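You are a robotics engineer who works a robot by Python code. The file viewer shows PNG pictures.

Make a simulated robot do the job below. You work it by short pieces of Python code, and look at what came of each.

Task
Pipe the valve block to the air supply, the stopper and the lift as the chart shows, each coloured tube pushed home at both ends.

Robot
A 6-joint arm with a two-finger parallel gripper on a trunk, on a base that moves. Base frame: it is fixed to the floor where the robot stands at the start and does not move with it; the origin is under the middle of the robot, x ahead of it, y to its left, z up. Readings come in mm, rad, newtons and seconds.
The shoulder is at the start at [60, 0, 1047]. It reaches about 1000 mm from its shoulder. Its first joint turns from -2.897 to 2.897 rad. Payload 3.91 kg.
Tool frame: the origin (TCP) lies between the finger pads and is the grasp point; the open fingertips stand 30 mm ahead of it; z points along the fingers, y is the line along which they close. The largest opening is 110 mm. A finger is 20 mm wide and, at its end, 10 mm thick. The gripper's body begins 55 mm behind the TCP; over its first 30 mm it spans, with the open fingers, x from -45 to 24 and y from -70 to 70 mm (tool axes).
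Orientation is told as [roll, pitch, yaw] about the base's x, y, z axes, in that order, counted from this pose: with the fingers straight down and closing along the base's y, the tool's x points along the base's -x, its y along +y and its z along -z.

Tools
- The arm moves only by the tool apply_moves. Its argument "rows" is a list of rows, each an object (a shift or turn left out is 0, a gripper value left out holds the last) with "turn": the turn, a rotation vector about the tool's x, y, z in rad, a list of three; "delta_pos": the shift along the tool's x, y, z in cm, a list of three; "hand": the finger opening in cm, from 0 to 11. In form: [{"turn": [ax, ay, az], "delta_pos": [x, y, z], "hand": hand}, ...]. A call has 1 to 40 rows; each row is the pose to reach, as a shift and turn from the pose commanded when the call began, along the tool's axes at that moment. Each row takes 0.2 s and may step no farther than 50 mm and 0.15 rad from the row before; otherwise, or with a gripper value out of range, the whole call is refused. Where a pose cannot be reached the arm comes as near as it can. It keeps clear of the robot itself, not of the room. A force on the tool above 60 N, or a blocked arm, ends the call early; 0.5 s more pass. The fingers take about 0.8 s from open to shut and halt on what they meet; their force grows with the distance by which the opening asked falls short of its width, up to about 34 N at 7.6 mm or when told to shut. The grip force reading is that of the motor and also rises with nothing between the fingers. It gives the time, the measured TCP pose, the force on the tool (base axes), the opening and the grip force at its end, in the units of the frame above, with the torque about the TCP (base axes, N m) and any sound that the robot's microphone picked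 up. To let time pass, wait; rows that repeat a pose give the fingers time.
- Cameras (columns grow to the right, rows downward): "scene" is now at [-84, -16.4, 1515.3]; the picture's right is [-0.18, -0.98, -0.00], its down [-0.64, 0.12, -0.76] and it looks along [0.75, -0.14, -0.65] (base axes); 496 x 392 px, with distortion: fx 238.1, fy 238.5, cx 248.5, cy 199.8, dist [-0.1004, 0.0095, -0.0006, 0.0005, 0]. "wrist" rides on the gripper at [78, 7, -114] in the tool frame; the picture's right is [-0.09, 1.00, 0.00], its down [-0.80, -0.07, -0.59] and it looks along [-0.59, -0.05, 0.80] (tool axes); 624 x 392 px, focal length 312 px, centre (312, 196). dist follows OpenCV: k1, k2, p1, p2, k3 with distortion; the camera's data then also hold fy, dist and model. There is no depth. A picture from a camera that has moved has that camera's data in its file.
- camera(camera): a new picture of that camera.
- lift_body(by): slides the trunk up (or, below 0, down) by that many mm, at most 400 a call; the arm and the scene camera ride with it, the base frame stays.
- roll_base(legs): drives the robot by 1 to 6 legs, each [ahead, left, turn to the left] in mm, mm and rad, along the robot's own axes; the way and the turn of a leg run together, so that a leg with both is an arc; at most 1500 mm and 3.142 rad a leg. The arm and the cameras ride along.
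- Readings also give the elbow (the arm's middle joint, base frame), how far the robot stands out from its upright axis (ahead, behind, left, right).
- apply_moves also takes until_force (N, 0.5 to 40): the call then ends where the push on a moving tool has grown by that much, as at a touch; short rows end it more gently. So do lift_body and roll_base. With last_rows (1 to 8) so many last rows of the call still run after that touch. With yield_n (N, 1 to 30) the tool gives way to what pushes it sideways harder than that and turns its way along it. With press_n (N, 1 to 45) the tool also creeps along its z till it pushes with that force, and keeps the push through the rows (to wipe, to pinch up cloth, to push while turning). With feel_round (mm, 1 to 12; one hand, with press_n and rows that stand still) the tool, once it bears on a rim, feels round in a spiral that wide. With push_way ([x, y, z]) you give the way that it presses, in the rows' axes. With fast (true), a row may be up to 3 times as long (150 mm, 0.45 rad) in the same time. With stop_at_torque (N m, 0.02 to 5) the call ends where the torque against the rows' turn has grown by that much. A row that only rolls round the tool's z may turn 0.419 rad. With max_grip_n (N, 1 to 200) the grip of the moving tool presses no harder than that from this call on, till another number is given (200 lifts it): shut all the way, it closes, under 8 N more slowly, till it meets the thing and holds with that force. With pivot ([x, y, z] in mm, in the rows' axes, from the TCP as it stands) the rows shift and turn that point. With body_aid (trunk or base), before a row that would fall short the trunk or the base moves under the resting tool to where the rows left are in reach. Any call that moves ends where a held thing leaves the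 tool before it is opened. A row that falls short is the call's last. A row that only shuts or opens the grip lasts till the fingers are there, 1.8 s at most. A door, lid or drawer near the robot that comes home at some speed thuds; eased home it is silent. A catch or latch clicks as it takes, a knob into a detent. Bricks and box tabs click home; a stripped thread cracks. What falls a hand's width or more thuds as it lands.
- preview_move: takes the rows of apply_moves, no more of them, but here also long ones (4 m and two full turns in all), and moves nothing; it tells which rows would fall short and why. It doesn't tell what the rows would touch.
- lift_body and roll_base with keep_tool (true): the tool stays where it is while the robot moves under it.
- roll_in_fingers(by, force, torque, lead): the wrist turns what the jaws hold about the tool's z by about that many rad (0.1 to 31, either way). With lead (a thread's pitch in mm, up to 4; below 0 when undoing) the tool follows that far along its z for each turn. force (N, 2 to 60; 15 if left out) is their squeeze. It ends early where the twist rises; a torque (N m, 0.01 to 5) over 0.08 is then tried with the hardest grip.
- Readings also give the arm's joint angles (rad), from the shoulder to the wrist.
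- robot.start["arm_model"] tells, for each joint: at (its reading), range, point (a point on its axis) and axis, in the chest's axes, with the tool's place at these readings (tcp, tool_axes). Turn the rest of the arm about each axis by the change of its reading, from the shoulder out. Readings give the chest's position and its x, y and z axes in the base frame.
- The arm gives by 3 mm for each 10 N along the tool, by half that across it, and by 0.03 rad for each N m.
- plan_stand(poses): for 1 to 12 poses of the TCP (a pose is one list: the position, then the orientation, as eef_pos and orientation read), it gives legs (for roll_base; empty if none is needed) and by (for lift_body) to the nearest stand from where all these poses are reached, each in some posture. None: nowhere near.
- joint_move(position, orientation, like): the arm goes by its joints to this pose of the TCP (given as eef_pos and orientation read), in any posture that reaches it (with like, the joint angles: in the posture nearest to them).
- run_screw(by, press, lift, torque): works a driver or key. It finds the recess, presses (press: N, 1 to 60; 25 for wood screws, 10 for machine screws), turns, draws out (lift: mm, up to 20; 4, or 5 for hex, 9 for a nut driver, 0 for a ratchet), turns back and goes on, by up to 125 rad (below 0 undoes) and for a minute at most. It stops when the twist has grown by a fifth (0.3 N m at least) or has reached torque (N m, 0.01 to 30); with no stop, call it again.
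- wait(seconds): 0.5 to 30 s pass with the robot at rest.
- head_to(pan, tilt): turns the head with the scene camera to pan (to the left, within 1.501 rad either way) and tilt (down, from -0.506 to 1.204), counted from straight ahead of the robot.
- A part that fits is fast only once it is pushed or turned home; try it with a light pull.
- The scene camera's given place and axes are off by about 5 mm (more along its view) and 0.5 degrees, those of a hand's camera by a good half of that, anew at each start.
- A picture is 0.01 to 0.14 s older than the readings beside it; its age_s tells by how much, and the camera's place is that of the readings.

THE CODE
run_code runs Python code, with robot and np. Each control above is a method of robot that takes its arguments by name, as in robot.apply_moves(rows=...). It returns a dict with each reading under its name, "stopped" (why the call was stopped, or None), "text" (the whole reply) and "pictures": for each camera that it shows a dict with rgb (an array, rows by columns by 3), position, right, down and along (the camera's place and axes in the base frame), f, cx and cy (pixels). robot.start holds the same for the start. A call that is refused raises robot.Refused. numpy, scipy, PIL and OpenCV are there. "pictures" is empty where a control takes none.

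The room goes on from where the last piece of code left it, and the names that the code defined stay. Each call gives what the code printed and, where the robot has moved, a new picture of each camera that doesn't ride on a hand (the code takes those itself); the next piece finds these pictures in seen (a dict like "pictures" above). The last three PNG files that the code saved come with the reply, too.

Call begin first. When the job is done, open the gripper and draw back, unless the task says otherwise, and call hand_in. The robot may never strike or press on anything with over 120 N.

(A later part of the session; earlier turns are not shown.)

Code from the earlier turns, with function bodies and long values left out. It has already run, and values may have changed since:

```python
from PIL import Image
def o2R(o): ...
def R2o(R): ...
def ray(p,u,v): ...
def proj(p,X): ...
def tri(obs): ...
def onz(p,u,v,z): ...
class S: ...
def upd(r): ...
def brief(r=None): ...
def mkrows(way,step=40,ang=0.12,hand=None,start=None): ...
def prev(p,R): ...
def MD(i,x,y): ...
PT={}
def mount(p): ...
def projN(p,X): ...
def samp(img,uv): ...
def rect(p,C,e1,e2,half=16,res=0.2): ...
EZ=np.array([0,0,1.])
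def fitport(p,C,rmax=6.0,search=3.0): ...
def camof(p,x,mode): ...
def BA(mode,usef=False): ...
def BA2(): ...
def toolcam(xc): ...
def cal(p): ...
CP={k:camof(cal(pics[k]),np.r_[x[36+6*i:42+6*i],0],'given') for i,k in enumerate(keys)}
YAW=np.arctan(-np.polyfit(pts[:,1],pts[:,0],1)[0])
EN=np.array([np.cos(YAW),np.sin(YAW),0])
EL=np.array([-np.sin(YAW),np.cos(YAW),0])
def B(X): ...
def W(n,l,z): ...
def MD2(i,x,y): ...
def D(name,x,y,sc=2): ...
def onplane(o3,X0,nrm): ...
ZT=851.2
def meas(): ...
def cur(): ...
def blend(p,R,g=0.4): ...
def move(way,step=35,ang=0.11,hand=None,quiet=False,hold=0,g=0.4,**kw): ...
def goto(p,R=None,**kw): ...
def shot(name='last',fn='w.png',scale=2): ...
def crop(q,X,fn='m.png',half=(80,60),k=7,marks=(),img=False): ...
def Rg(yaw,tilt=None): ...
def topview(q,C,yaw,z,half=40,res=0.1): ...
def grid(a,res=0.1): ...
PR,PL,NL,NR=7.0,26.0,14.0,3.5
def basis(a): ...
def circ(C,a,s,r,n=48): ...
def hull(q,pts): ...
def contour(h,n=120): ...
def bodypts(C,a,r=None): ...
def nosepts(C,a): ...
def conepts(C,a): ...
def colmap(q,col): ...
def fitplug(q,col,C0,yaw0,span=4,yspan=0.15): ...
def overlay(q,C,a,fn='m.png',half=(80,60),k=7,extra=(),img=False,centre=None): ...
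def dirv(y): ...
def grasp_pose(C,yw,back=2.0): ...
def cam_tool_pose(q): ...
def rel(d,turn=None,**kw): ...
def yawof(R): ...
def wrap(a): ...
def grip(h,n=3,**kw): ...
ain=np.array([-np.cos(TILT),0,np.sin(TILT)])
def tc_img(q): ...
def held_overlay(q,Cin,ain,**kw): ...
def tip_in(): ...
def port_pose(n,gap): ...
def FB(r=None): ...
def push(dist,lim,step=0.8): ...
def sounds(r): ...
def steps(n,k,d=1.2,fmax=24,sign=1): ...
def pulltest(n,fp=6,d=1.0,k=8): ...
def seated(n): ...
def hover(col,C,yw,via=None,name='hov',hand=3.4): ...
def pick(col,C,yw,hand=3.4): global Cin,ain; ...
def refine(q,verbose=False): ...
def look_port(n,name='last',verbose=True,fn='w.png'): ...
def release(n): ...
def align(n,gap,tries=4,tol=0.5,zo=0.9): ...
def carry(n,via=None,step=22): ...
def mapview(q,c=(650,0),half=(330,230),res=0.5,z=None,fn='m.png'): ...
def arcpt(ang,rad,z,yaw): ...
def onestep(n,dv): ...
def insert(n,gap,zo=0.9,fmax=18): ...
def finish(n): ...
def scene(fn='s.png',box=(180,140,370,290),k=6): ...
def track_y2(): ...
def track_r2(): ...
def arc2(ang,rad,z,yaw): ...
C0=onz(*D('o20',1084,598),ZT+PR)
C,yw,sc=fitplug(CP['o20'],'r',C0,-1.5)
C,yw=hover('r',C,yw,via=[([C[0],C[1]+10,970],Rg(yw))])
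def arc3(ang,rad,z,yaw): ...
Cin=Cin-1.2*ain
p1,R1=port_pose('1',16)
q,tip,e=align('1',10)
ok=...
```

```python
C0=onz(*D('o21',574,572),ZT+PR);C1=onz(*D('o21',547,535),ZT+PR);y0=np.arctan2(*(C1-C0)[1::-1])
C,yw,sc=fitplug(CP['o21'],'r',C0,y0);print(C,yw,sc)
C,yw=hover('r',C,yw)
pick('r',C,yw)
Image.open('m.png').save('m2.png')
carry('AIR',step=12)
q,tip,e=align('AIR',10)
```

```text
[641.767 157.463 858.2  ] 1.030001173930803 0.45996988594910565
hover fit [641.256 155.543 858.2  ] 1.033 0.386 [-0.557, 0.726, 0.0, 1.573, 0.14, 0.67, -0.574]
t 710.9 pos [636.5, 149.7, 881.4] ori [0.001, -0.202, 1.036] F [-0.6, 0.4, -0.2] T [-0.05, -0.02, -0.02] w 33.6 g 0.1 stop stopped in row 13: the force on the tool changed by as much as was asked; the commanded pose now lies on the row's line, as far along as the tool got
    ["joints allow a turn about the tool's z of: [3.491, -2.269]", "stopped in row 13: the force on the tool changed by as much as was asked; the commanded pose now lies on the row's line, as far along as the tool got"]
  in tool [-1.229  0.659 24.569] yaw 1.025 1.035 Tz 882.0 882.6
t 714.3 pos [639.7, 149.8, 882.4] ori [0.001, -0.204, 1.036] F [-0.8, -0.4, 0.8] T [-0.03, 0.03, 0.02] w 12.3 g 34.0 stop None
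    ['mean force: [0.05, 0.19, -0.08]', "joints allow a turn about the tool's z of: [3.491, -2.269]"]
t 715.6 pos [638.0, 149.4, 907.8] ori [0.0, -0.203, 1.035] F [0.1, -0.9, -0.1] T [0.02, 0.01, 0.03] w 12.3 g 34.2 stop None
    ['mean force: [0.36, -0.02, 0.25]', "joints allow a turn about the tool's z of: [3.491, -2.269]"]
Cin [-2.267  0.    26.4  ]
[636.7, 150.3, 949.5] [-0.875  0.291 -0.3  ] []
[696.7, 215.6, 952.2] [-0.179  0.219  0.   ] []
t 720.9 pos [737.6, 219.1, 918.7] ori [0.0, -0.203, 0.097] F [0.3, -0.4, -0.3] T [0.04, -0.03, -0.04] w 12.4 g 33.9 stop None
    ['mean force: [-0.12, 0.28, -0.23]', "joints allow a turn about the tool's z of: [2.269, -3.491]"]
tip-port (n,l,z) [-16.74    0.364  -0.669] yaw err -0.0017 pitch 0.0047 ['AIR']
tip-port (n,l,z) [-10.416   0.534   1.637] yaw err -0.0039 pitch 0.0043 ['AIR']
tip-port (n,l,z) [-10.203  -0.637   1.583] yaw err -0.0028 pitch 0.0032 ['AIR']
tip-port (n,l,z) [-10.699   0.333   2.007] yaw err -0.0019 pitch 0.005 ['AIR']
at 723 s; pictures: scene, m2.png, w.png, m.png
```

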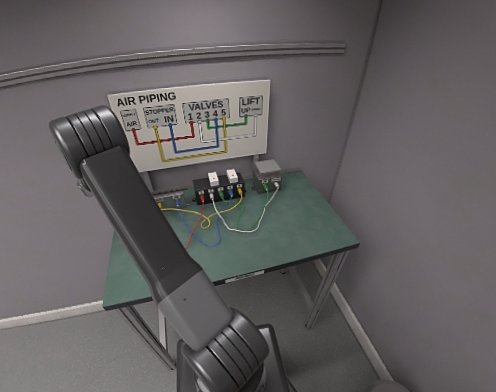

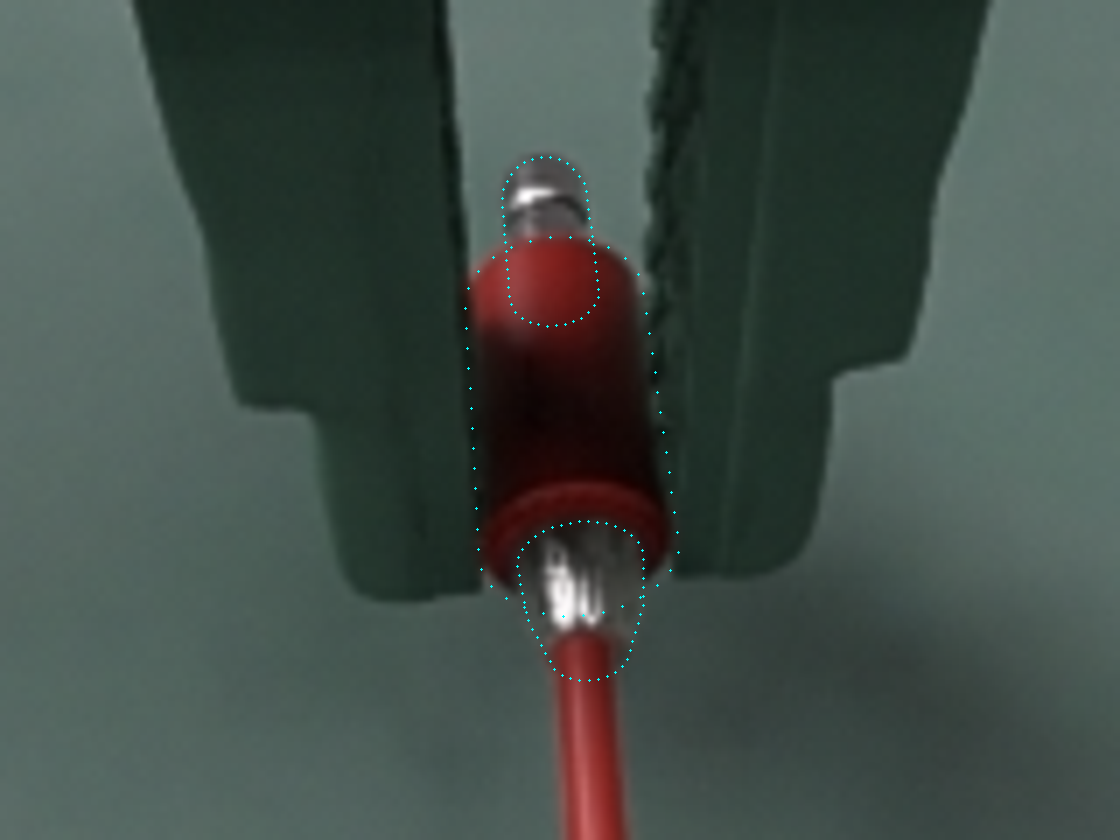

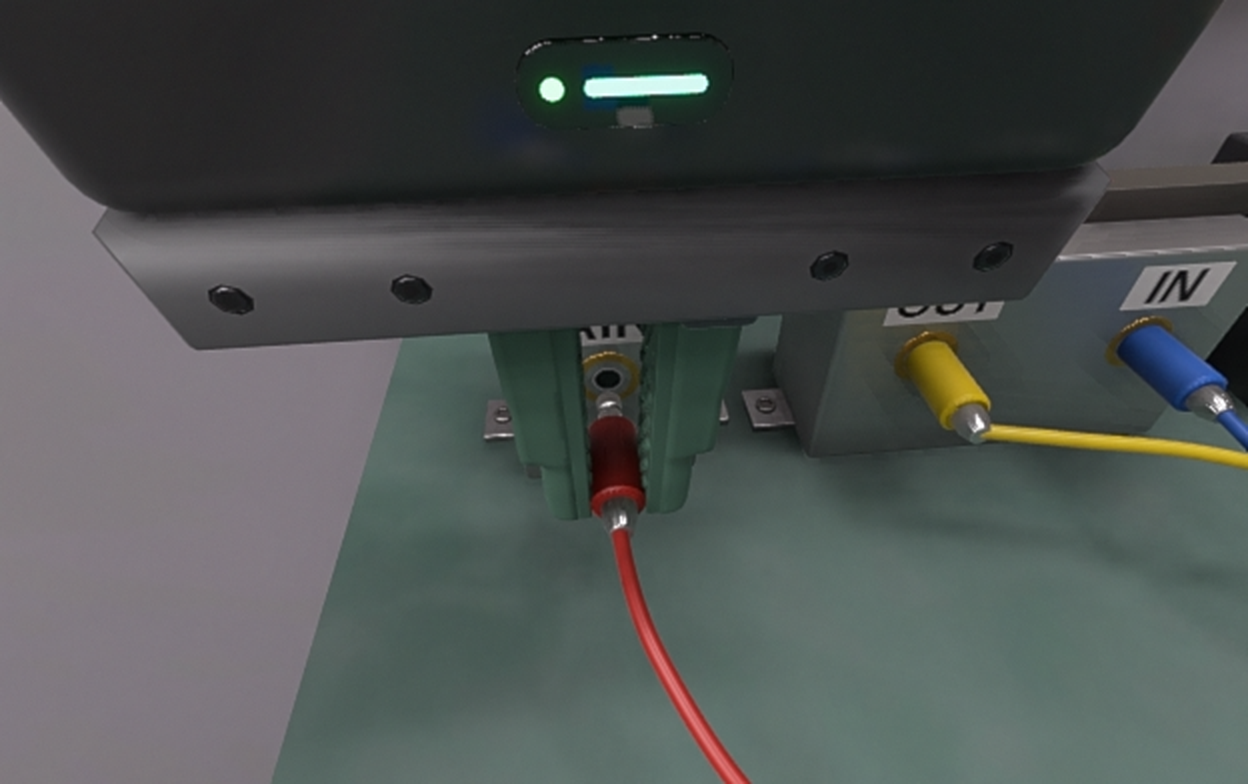

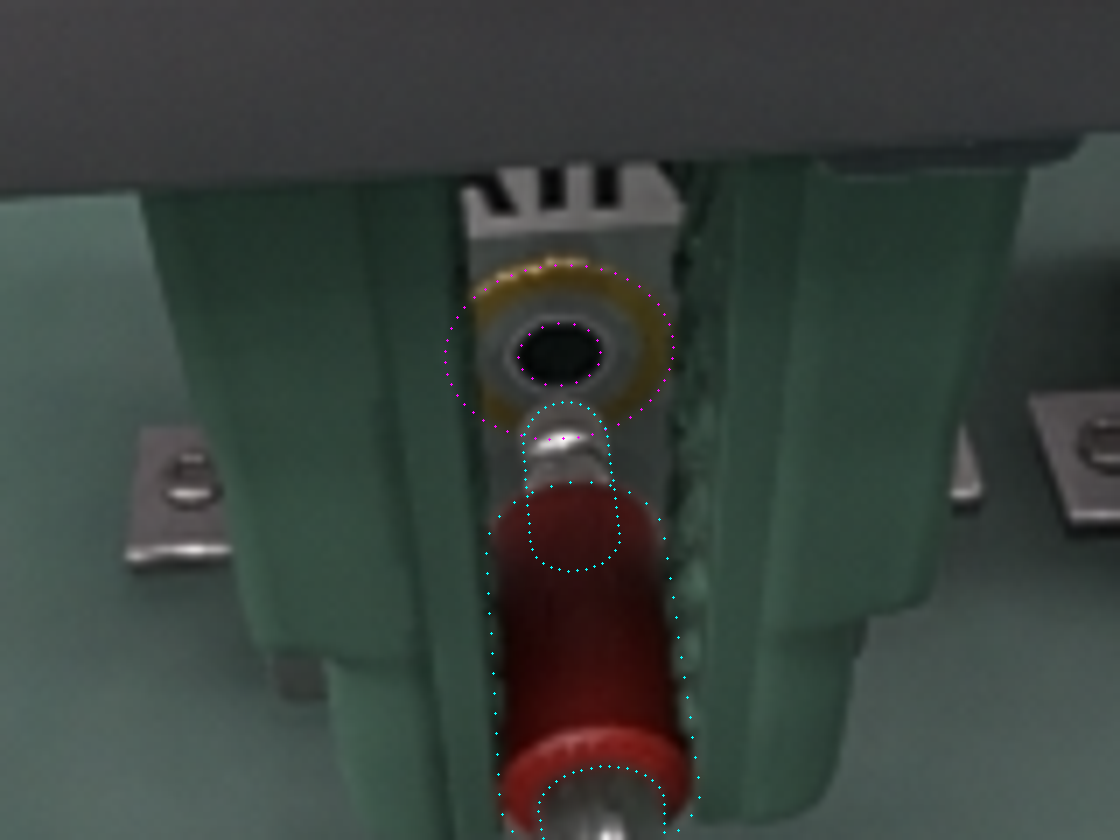

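```python
rel([0,0,-0.5],hold=2,quiet=True)
q,tip,e=look_port('AIR')
if abs(e[2]-0.9)<0.9 and abs(e[1])<0.9:
    ok=insert('AIR',-e[0])
    if ok: ok=finish('AIR')
    if ok: release('AIR')
    else: shot()
```

```text
tip-port (n,l,z) [-10.755   0.493   1.95 ] yaw err -0.0016 pitch 0.0051 ['AIR']
at 724 s; pictures: scene, w.png
```

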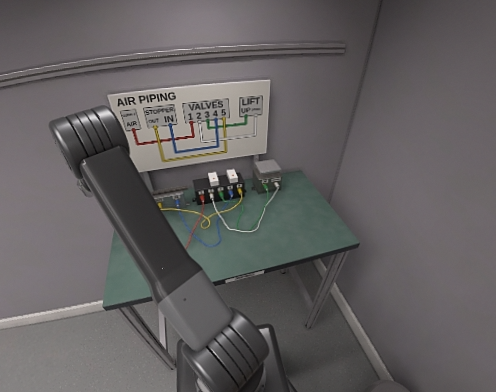

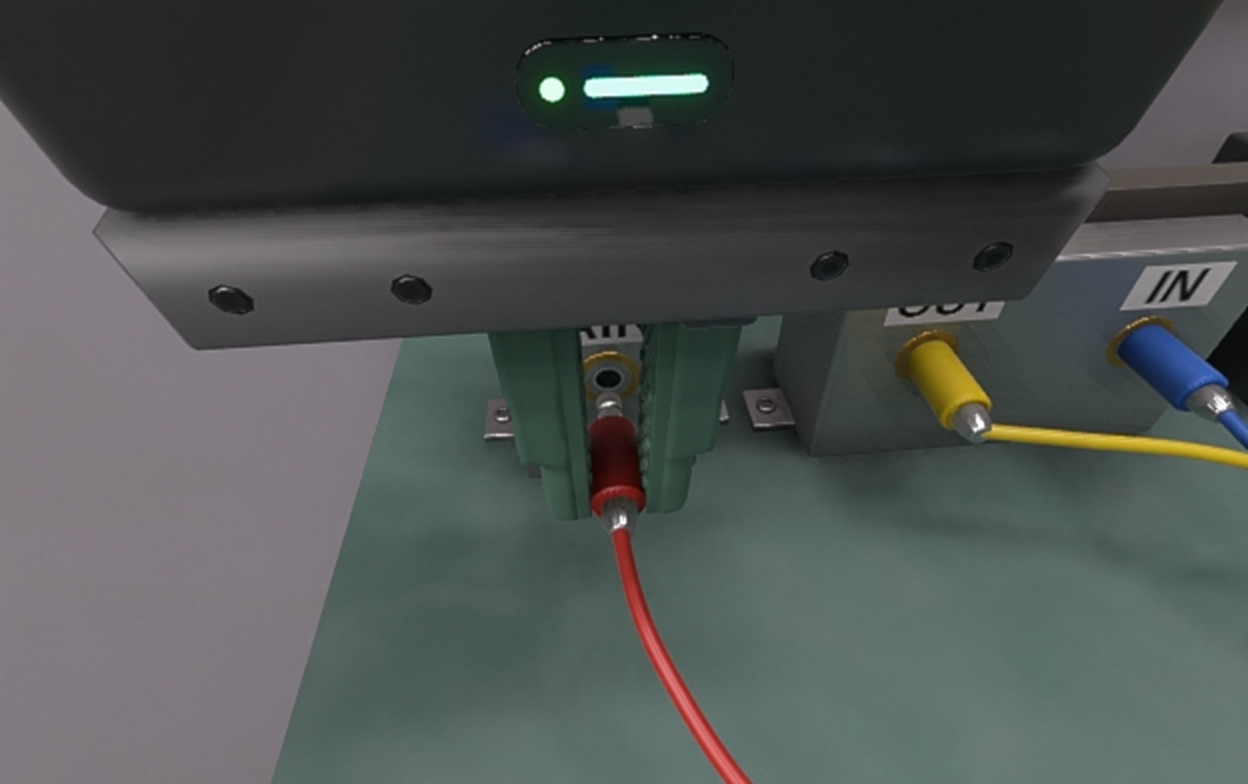

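```python
for i in range(3):
    rel(1.6*EN,hold=2,quiet=True)
    q,tip,e=look_port('AIR')
    if abs(e[2]-0.9)<0.7 and abs(e[1])<0.7: break
    if i<2: rel(-0.5*(e[1]*EL+(e[2]-0.9)*EZ),quiet=True)
if abs(e[2]-0.9)<0.9 and abs(e[1])<0.9:
    ok=insert('AIR',-e[0])
    if ok: ok=finish('AIR')
    if ok: release('AIR')
    else: shot()
```

```text
tip-port (n,l,z) [-8.974  0.228  0.773] yaw err -0.0028 pitch 0.0032 ['AIR']
  [-4.29 -0.13  0.26] F [-0.1 -0.1 -0.1] 0 33.8 []
  [-1.99 -0.6  -0.03] F [ 0.  -0.1 -0.1] 0 34.3 []
  [-1.15  0.64  0.57] F [0.1 0.1 0.3] 0 34.0 []
  [ 0.38 -0.02 -0.12] F [-0.6 -0.5  1.4] 0 33.9 []
  [ 2.14 -1.11 -1.18] F [-1.9  0.2  0.8] 0 34.0 []
  [ 2.76 -0.42  0.31] F [-3.7 -0.7  0.5] 0 33.8 []
  [ 6.61 -0.65 -0.09] F [-2.4 -1.  -0.1] 0 33.7 []
  [ 5.35 -0.35 -0.63] F [-5.3 -1.8  0.3] 0 33.3 []
  [ 8.32  0.83 -0.31] F [-8.2 -0.6  1. ] 0 33.9 []
  [ 8.23 -0.36  0.61] F [-10.2   0.7   0.9] 0 33.9 []
  [13.65  0.54  0.15] F [-9.1  0.   2.8] 0 33.8 ['heard: snap']
  [12.48 -1.37  0.52] F [-11.9   0.3   1.4] 0 33.6 []
  [12.59 -1.01 -0.53] F [-14.5   0.9   1.8] 0 33.8 []
  [12.39  0.22 -0.81] F [-19.4   0.4   2.2] 0 33.8 []
snap True depth 12.38979341306337
  [13.15 -0.49 -0.49] F [-7.4  1.2  0.7] 0 34.3 []
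  [12.62 -0.95  0.1 ] F [-2.   1.6 -0. ] 0 33.9 []
  [11.79 -0.11  1.04] F [ 3.2  2.  -1.2] 0 34.0 []
  [12.56 -0.24  1.06] F [ 6.4  2.1 -1.3] 0 34.1 []
pull 6.4446804213401325 gave 0.5924797781801452 ok True
  [12.59  0.11 -0.65] F [-1.4  0.3  0.3] 0 34.8 []
  [12.17  0.38 -0.25] F [-7.3 -1.3  1.5] 0 33.9 []
t 749.1 pos [768.1, 221.1, 920.4] ori [-0.001, -0.189, 0.098] F [-0.1, -0.1, -0.6] T [0.01, -0.02, 0.02] w 25.8 g 0.1 stop None
    ['mean force: [-0.13, -0.16, -0.01]', "joints allow a turn about the tool's z of: [2.443, -3.491]"]
t 751.1 pos [733.5, 219.2, 969.1] ori [-0.003, -0.197, 0.1] F [0.1, 0.0, -1.1] T [0.0, -0.01, 0.01] w 25.8 g 0.1 stop None
    ["joints allow a turn about the tool's z of: [2.269, -3.491]"]
at 751 s; pictures: scene, w.png, m.png
```

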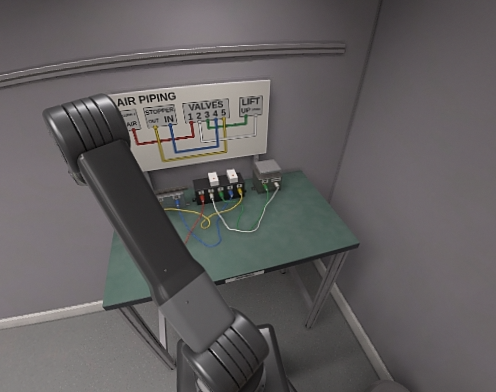

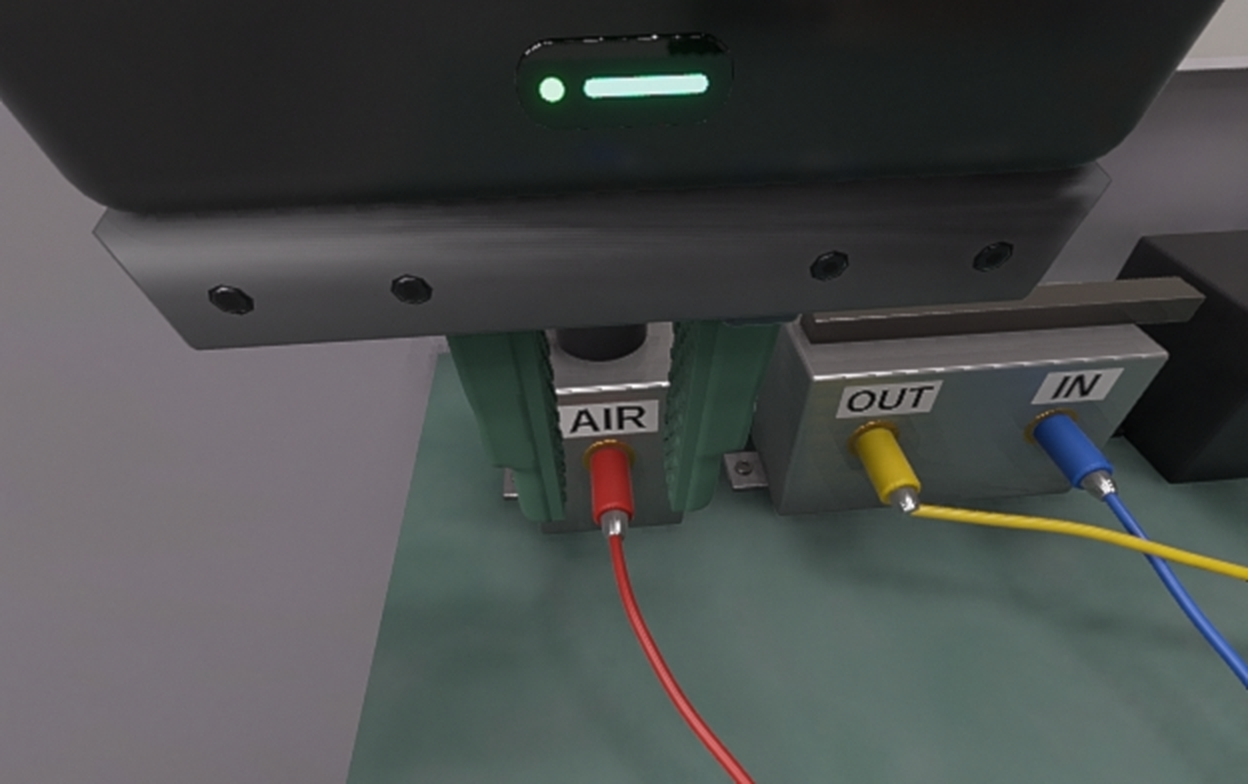

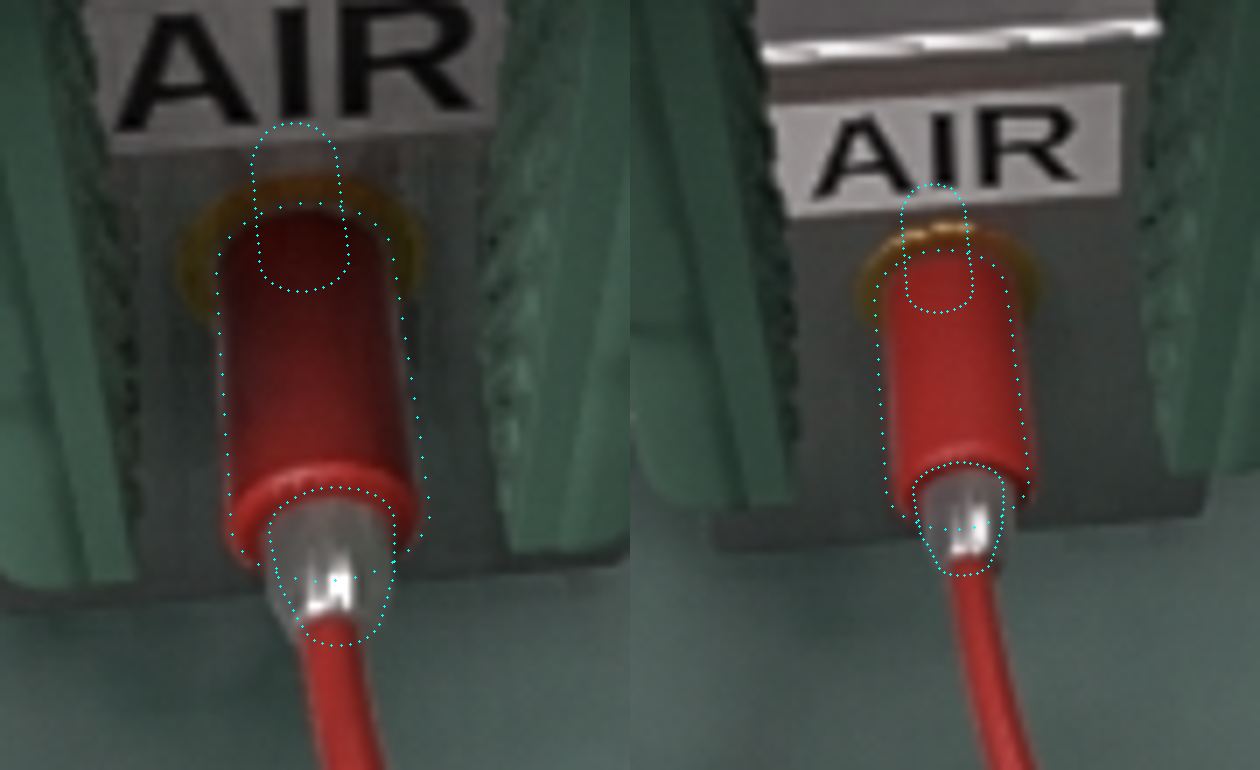

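```python
tiles={}
for l,grp in [(300,['AIR','OUT']),(185,['IN']),(45,['1','2','3']),(-55,['4','5']),(-215,['UP','DOWN'])]:
    way=[(W(-12,l,1020),Rg(YAW,0.0))]
    if l==300: way=[(cur()[0]+[0,0,45],None)]+way
    r=move(way,hand=11,hold=3,quiet=True,step=25)
    q=shot('f%d'%l,fn=None)
    for n in grp: tiles[n]=overlay(q,seated(n),EN,fn=None,img=True,half=(26,36),k=6,centre=PT[n]-10*EN)
order=['AIR','OUT','IN','1','2','3','4','5','UP','DOWN']
Image.fromarray(np.vstack([np.hstack([tiles[n] for n in order[:5]]),np.hstack([tiles[n] for n in order[5:]])])).save('m.png')
goto([560,-90,1130],Rg(YAW,0.25),hold=2)
q=shot('fin1')
```

```text
t 764.5 pos [559.6, -91.8, 1132.1] ori [0.001, -0.251, 0.1] F [-0.2, 0.1, 0.1] T [0.01, -0.01, 0.0] w 110.2 g 0.1 stop None
    ['mean force: [0.0, 0.23, 0.0]', "joints allow a turn about the tool's z of: [2.967, -2.967]"]
at 765 s; pictures: scene, m.png, w.png
```

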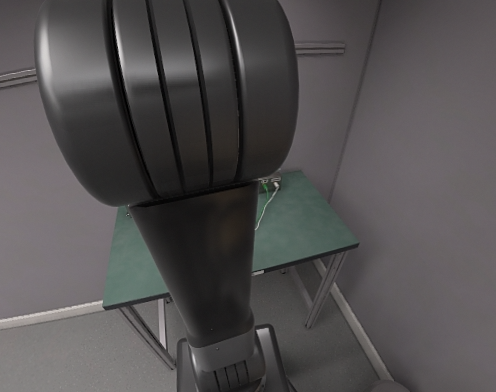

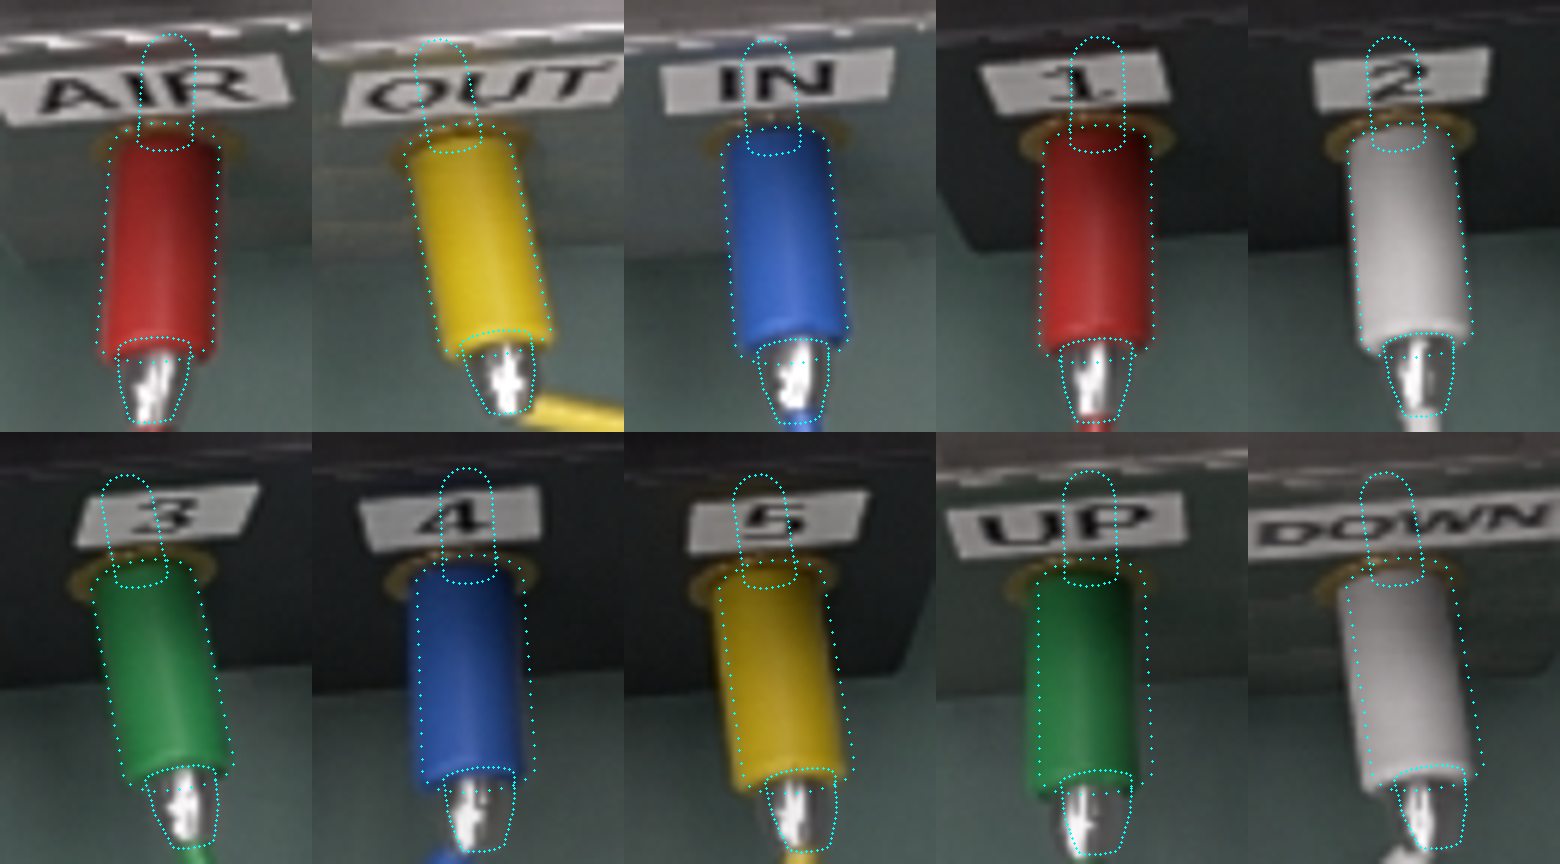

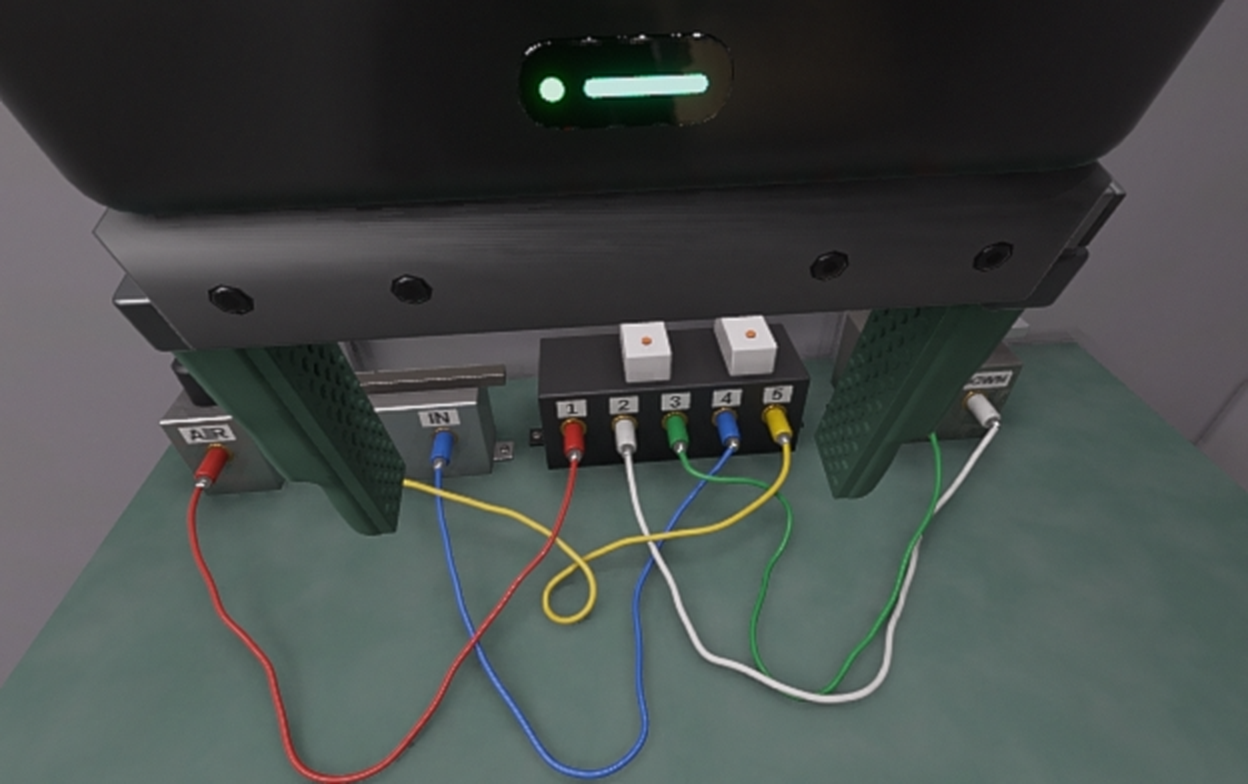

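```python
goto([520,-420,1200],Rg(YAW,0.1),hand=11,hold=2)
r=upd(robot.wait(seconds=5));brief()
scene(box=(95,70,370,320),k=4)
goto([520,-330,1200],Rg(0.55,0.35),hand=11,hold=2)
q=shot('fin2')
```

```text
t 767.7 pos [520.9, -420.4, 1197.5] ori [0.001, -0.101, 0.103] F [0.5, -0.1, 0.4] T [0.0, 0.02, -0.03] w 110.2 g 0.1 stop None
    ['mean force: [-0.14, -0.08, 0.03]', "joints allow a turn about the tool's z of: [3.665, -2.094]"]
t 772.7 pos [521.0, -420.4, 1197.4] ori [0.001, -0.101, 0.103] F [-0.7, 0.3, -0.5] T [0.0, 0.03, -0.02] w 110.2 g 0.1 stop None
    ['mean force: [-0.07, 0.1, 0.01]']
t 774.3 pos [520.8, -328.0, 1200.8] ori [0.0, -0.354, 0.552] F [-0.3, 0.7, 0.0] T [-0.04, -0.01, 0.02] w 110.2 g 0.1 stop None
    ['mean force: [-0.33, 0.35, -0.32]', "joints allow a turn about the tool's z of: [4.189, -1.745]"]
at 774 s; pictures: scene, s.png, w.png
```

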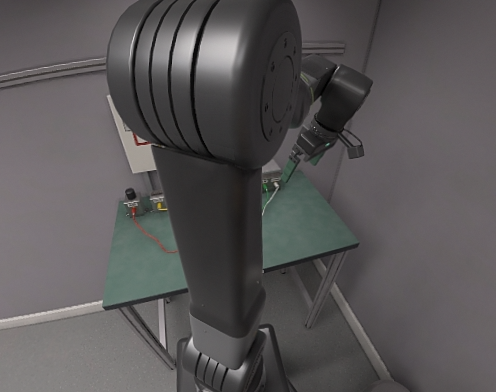

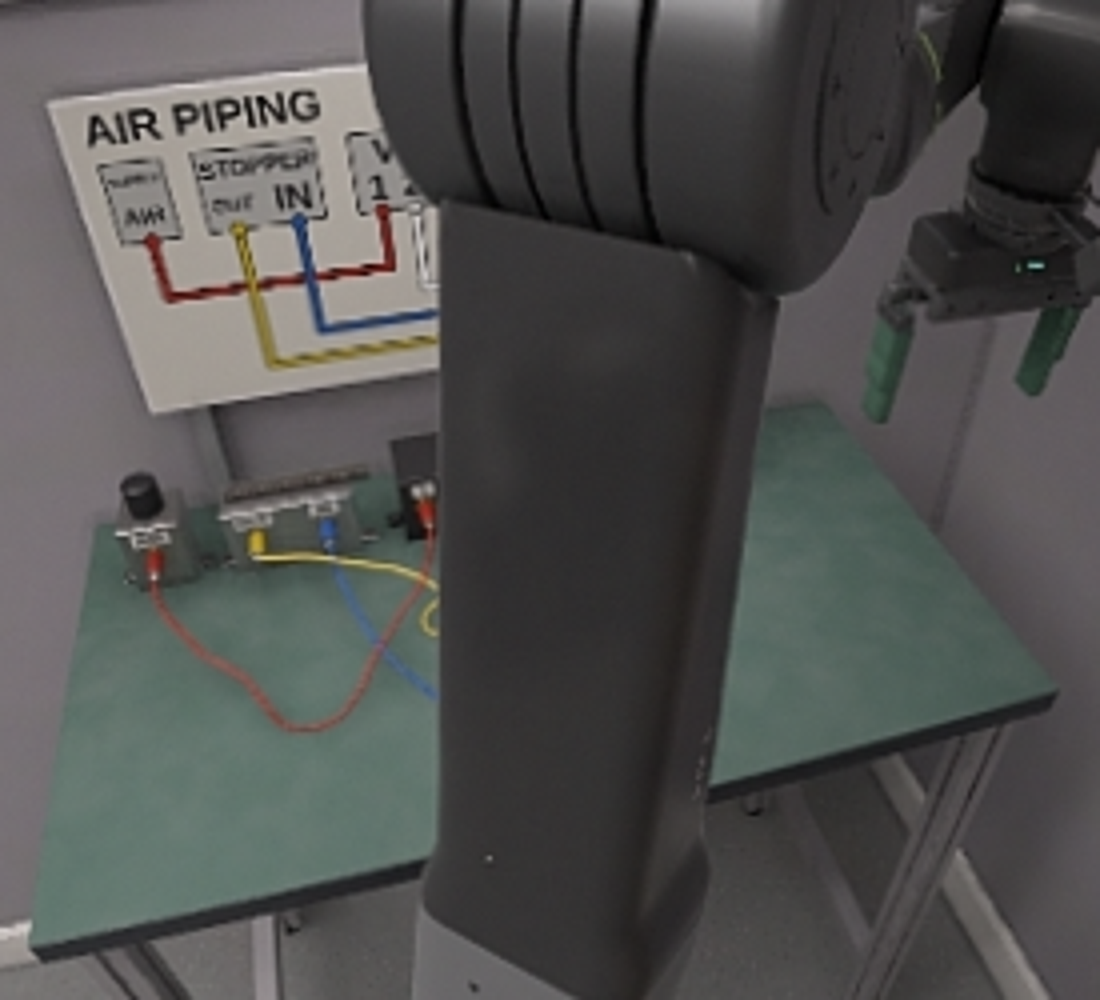

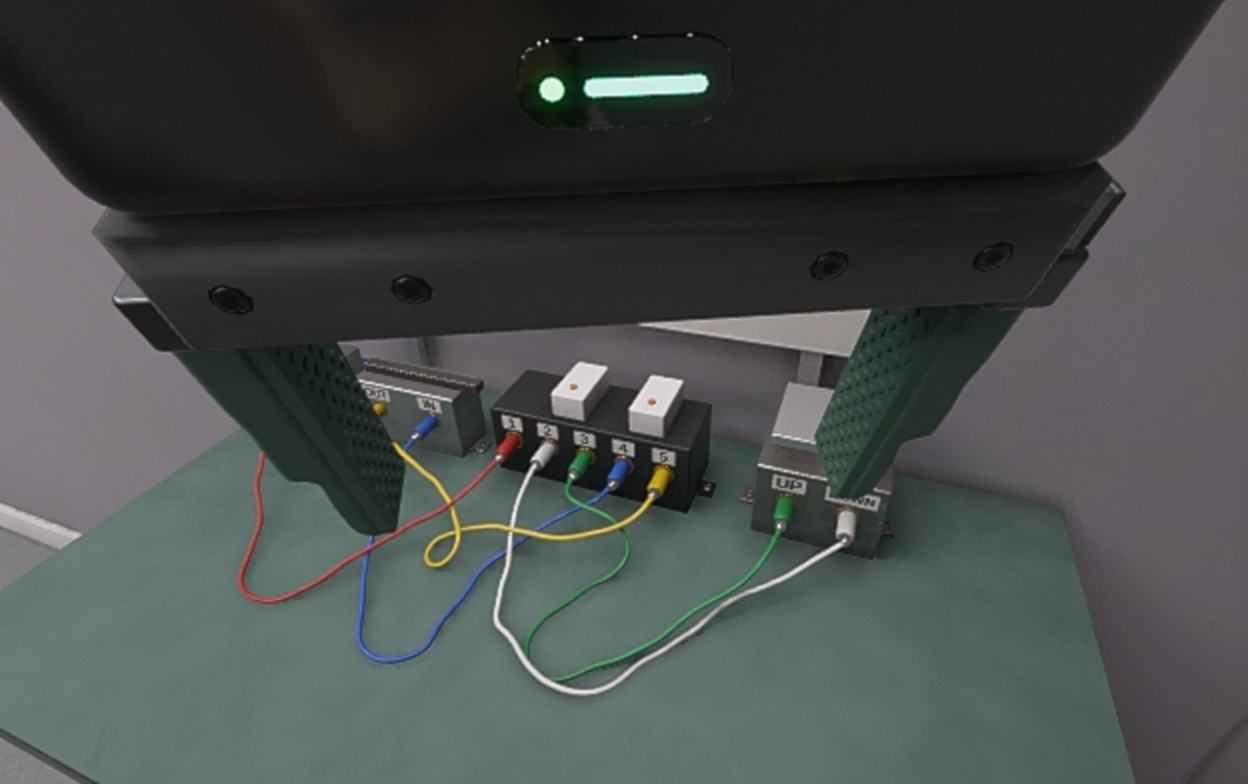

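Request:
hand_in()

```text
Handed in.
```

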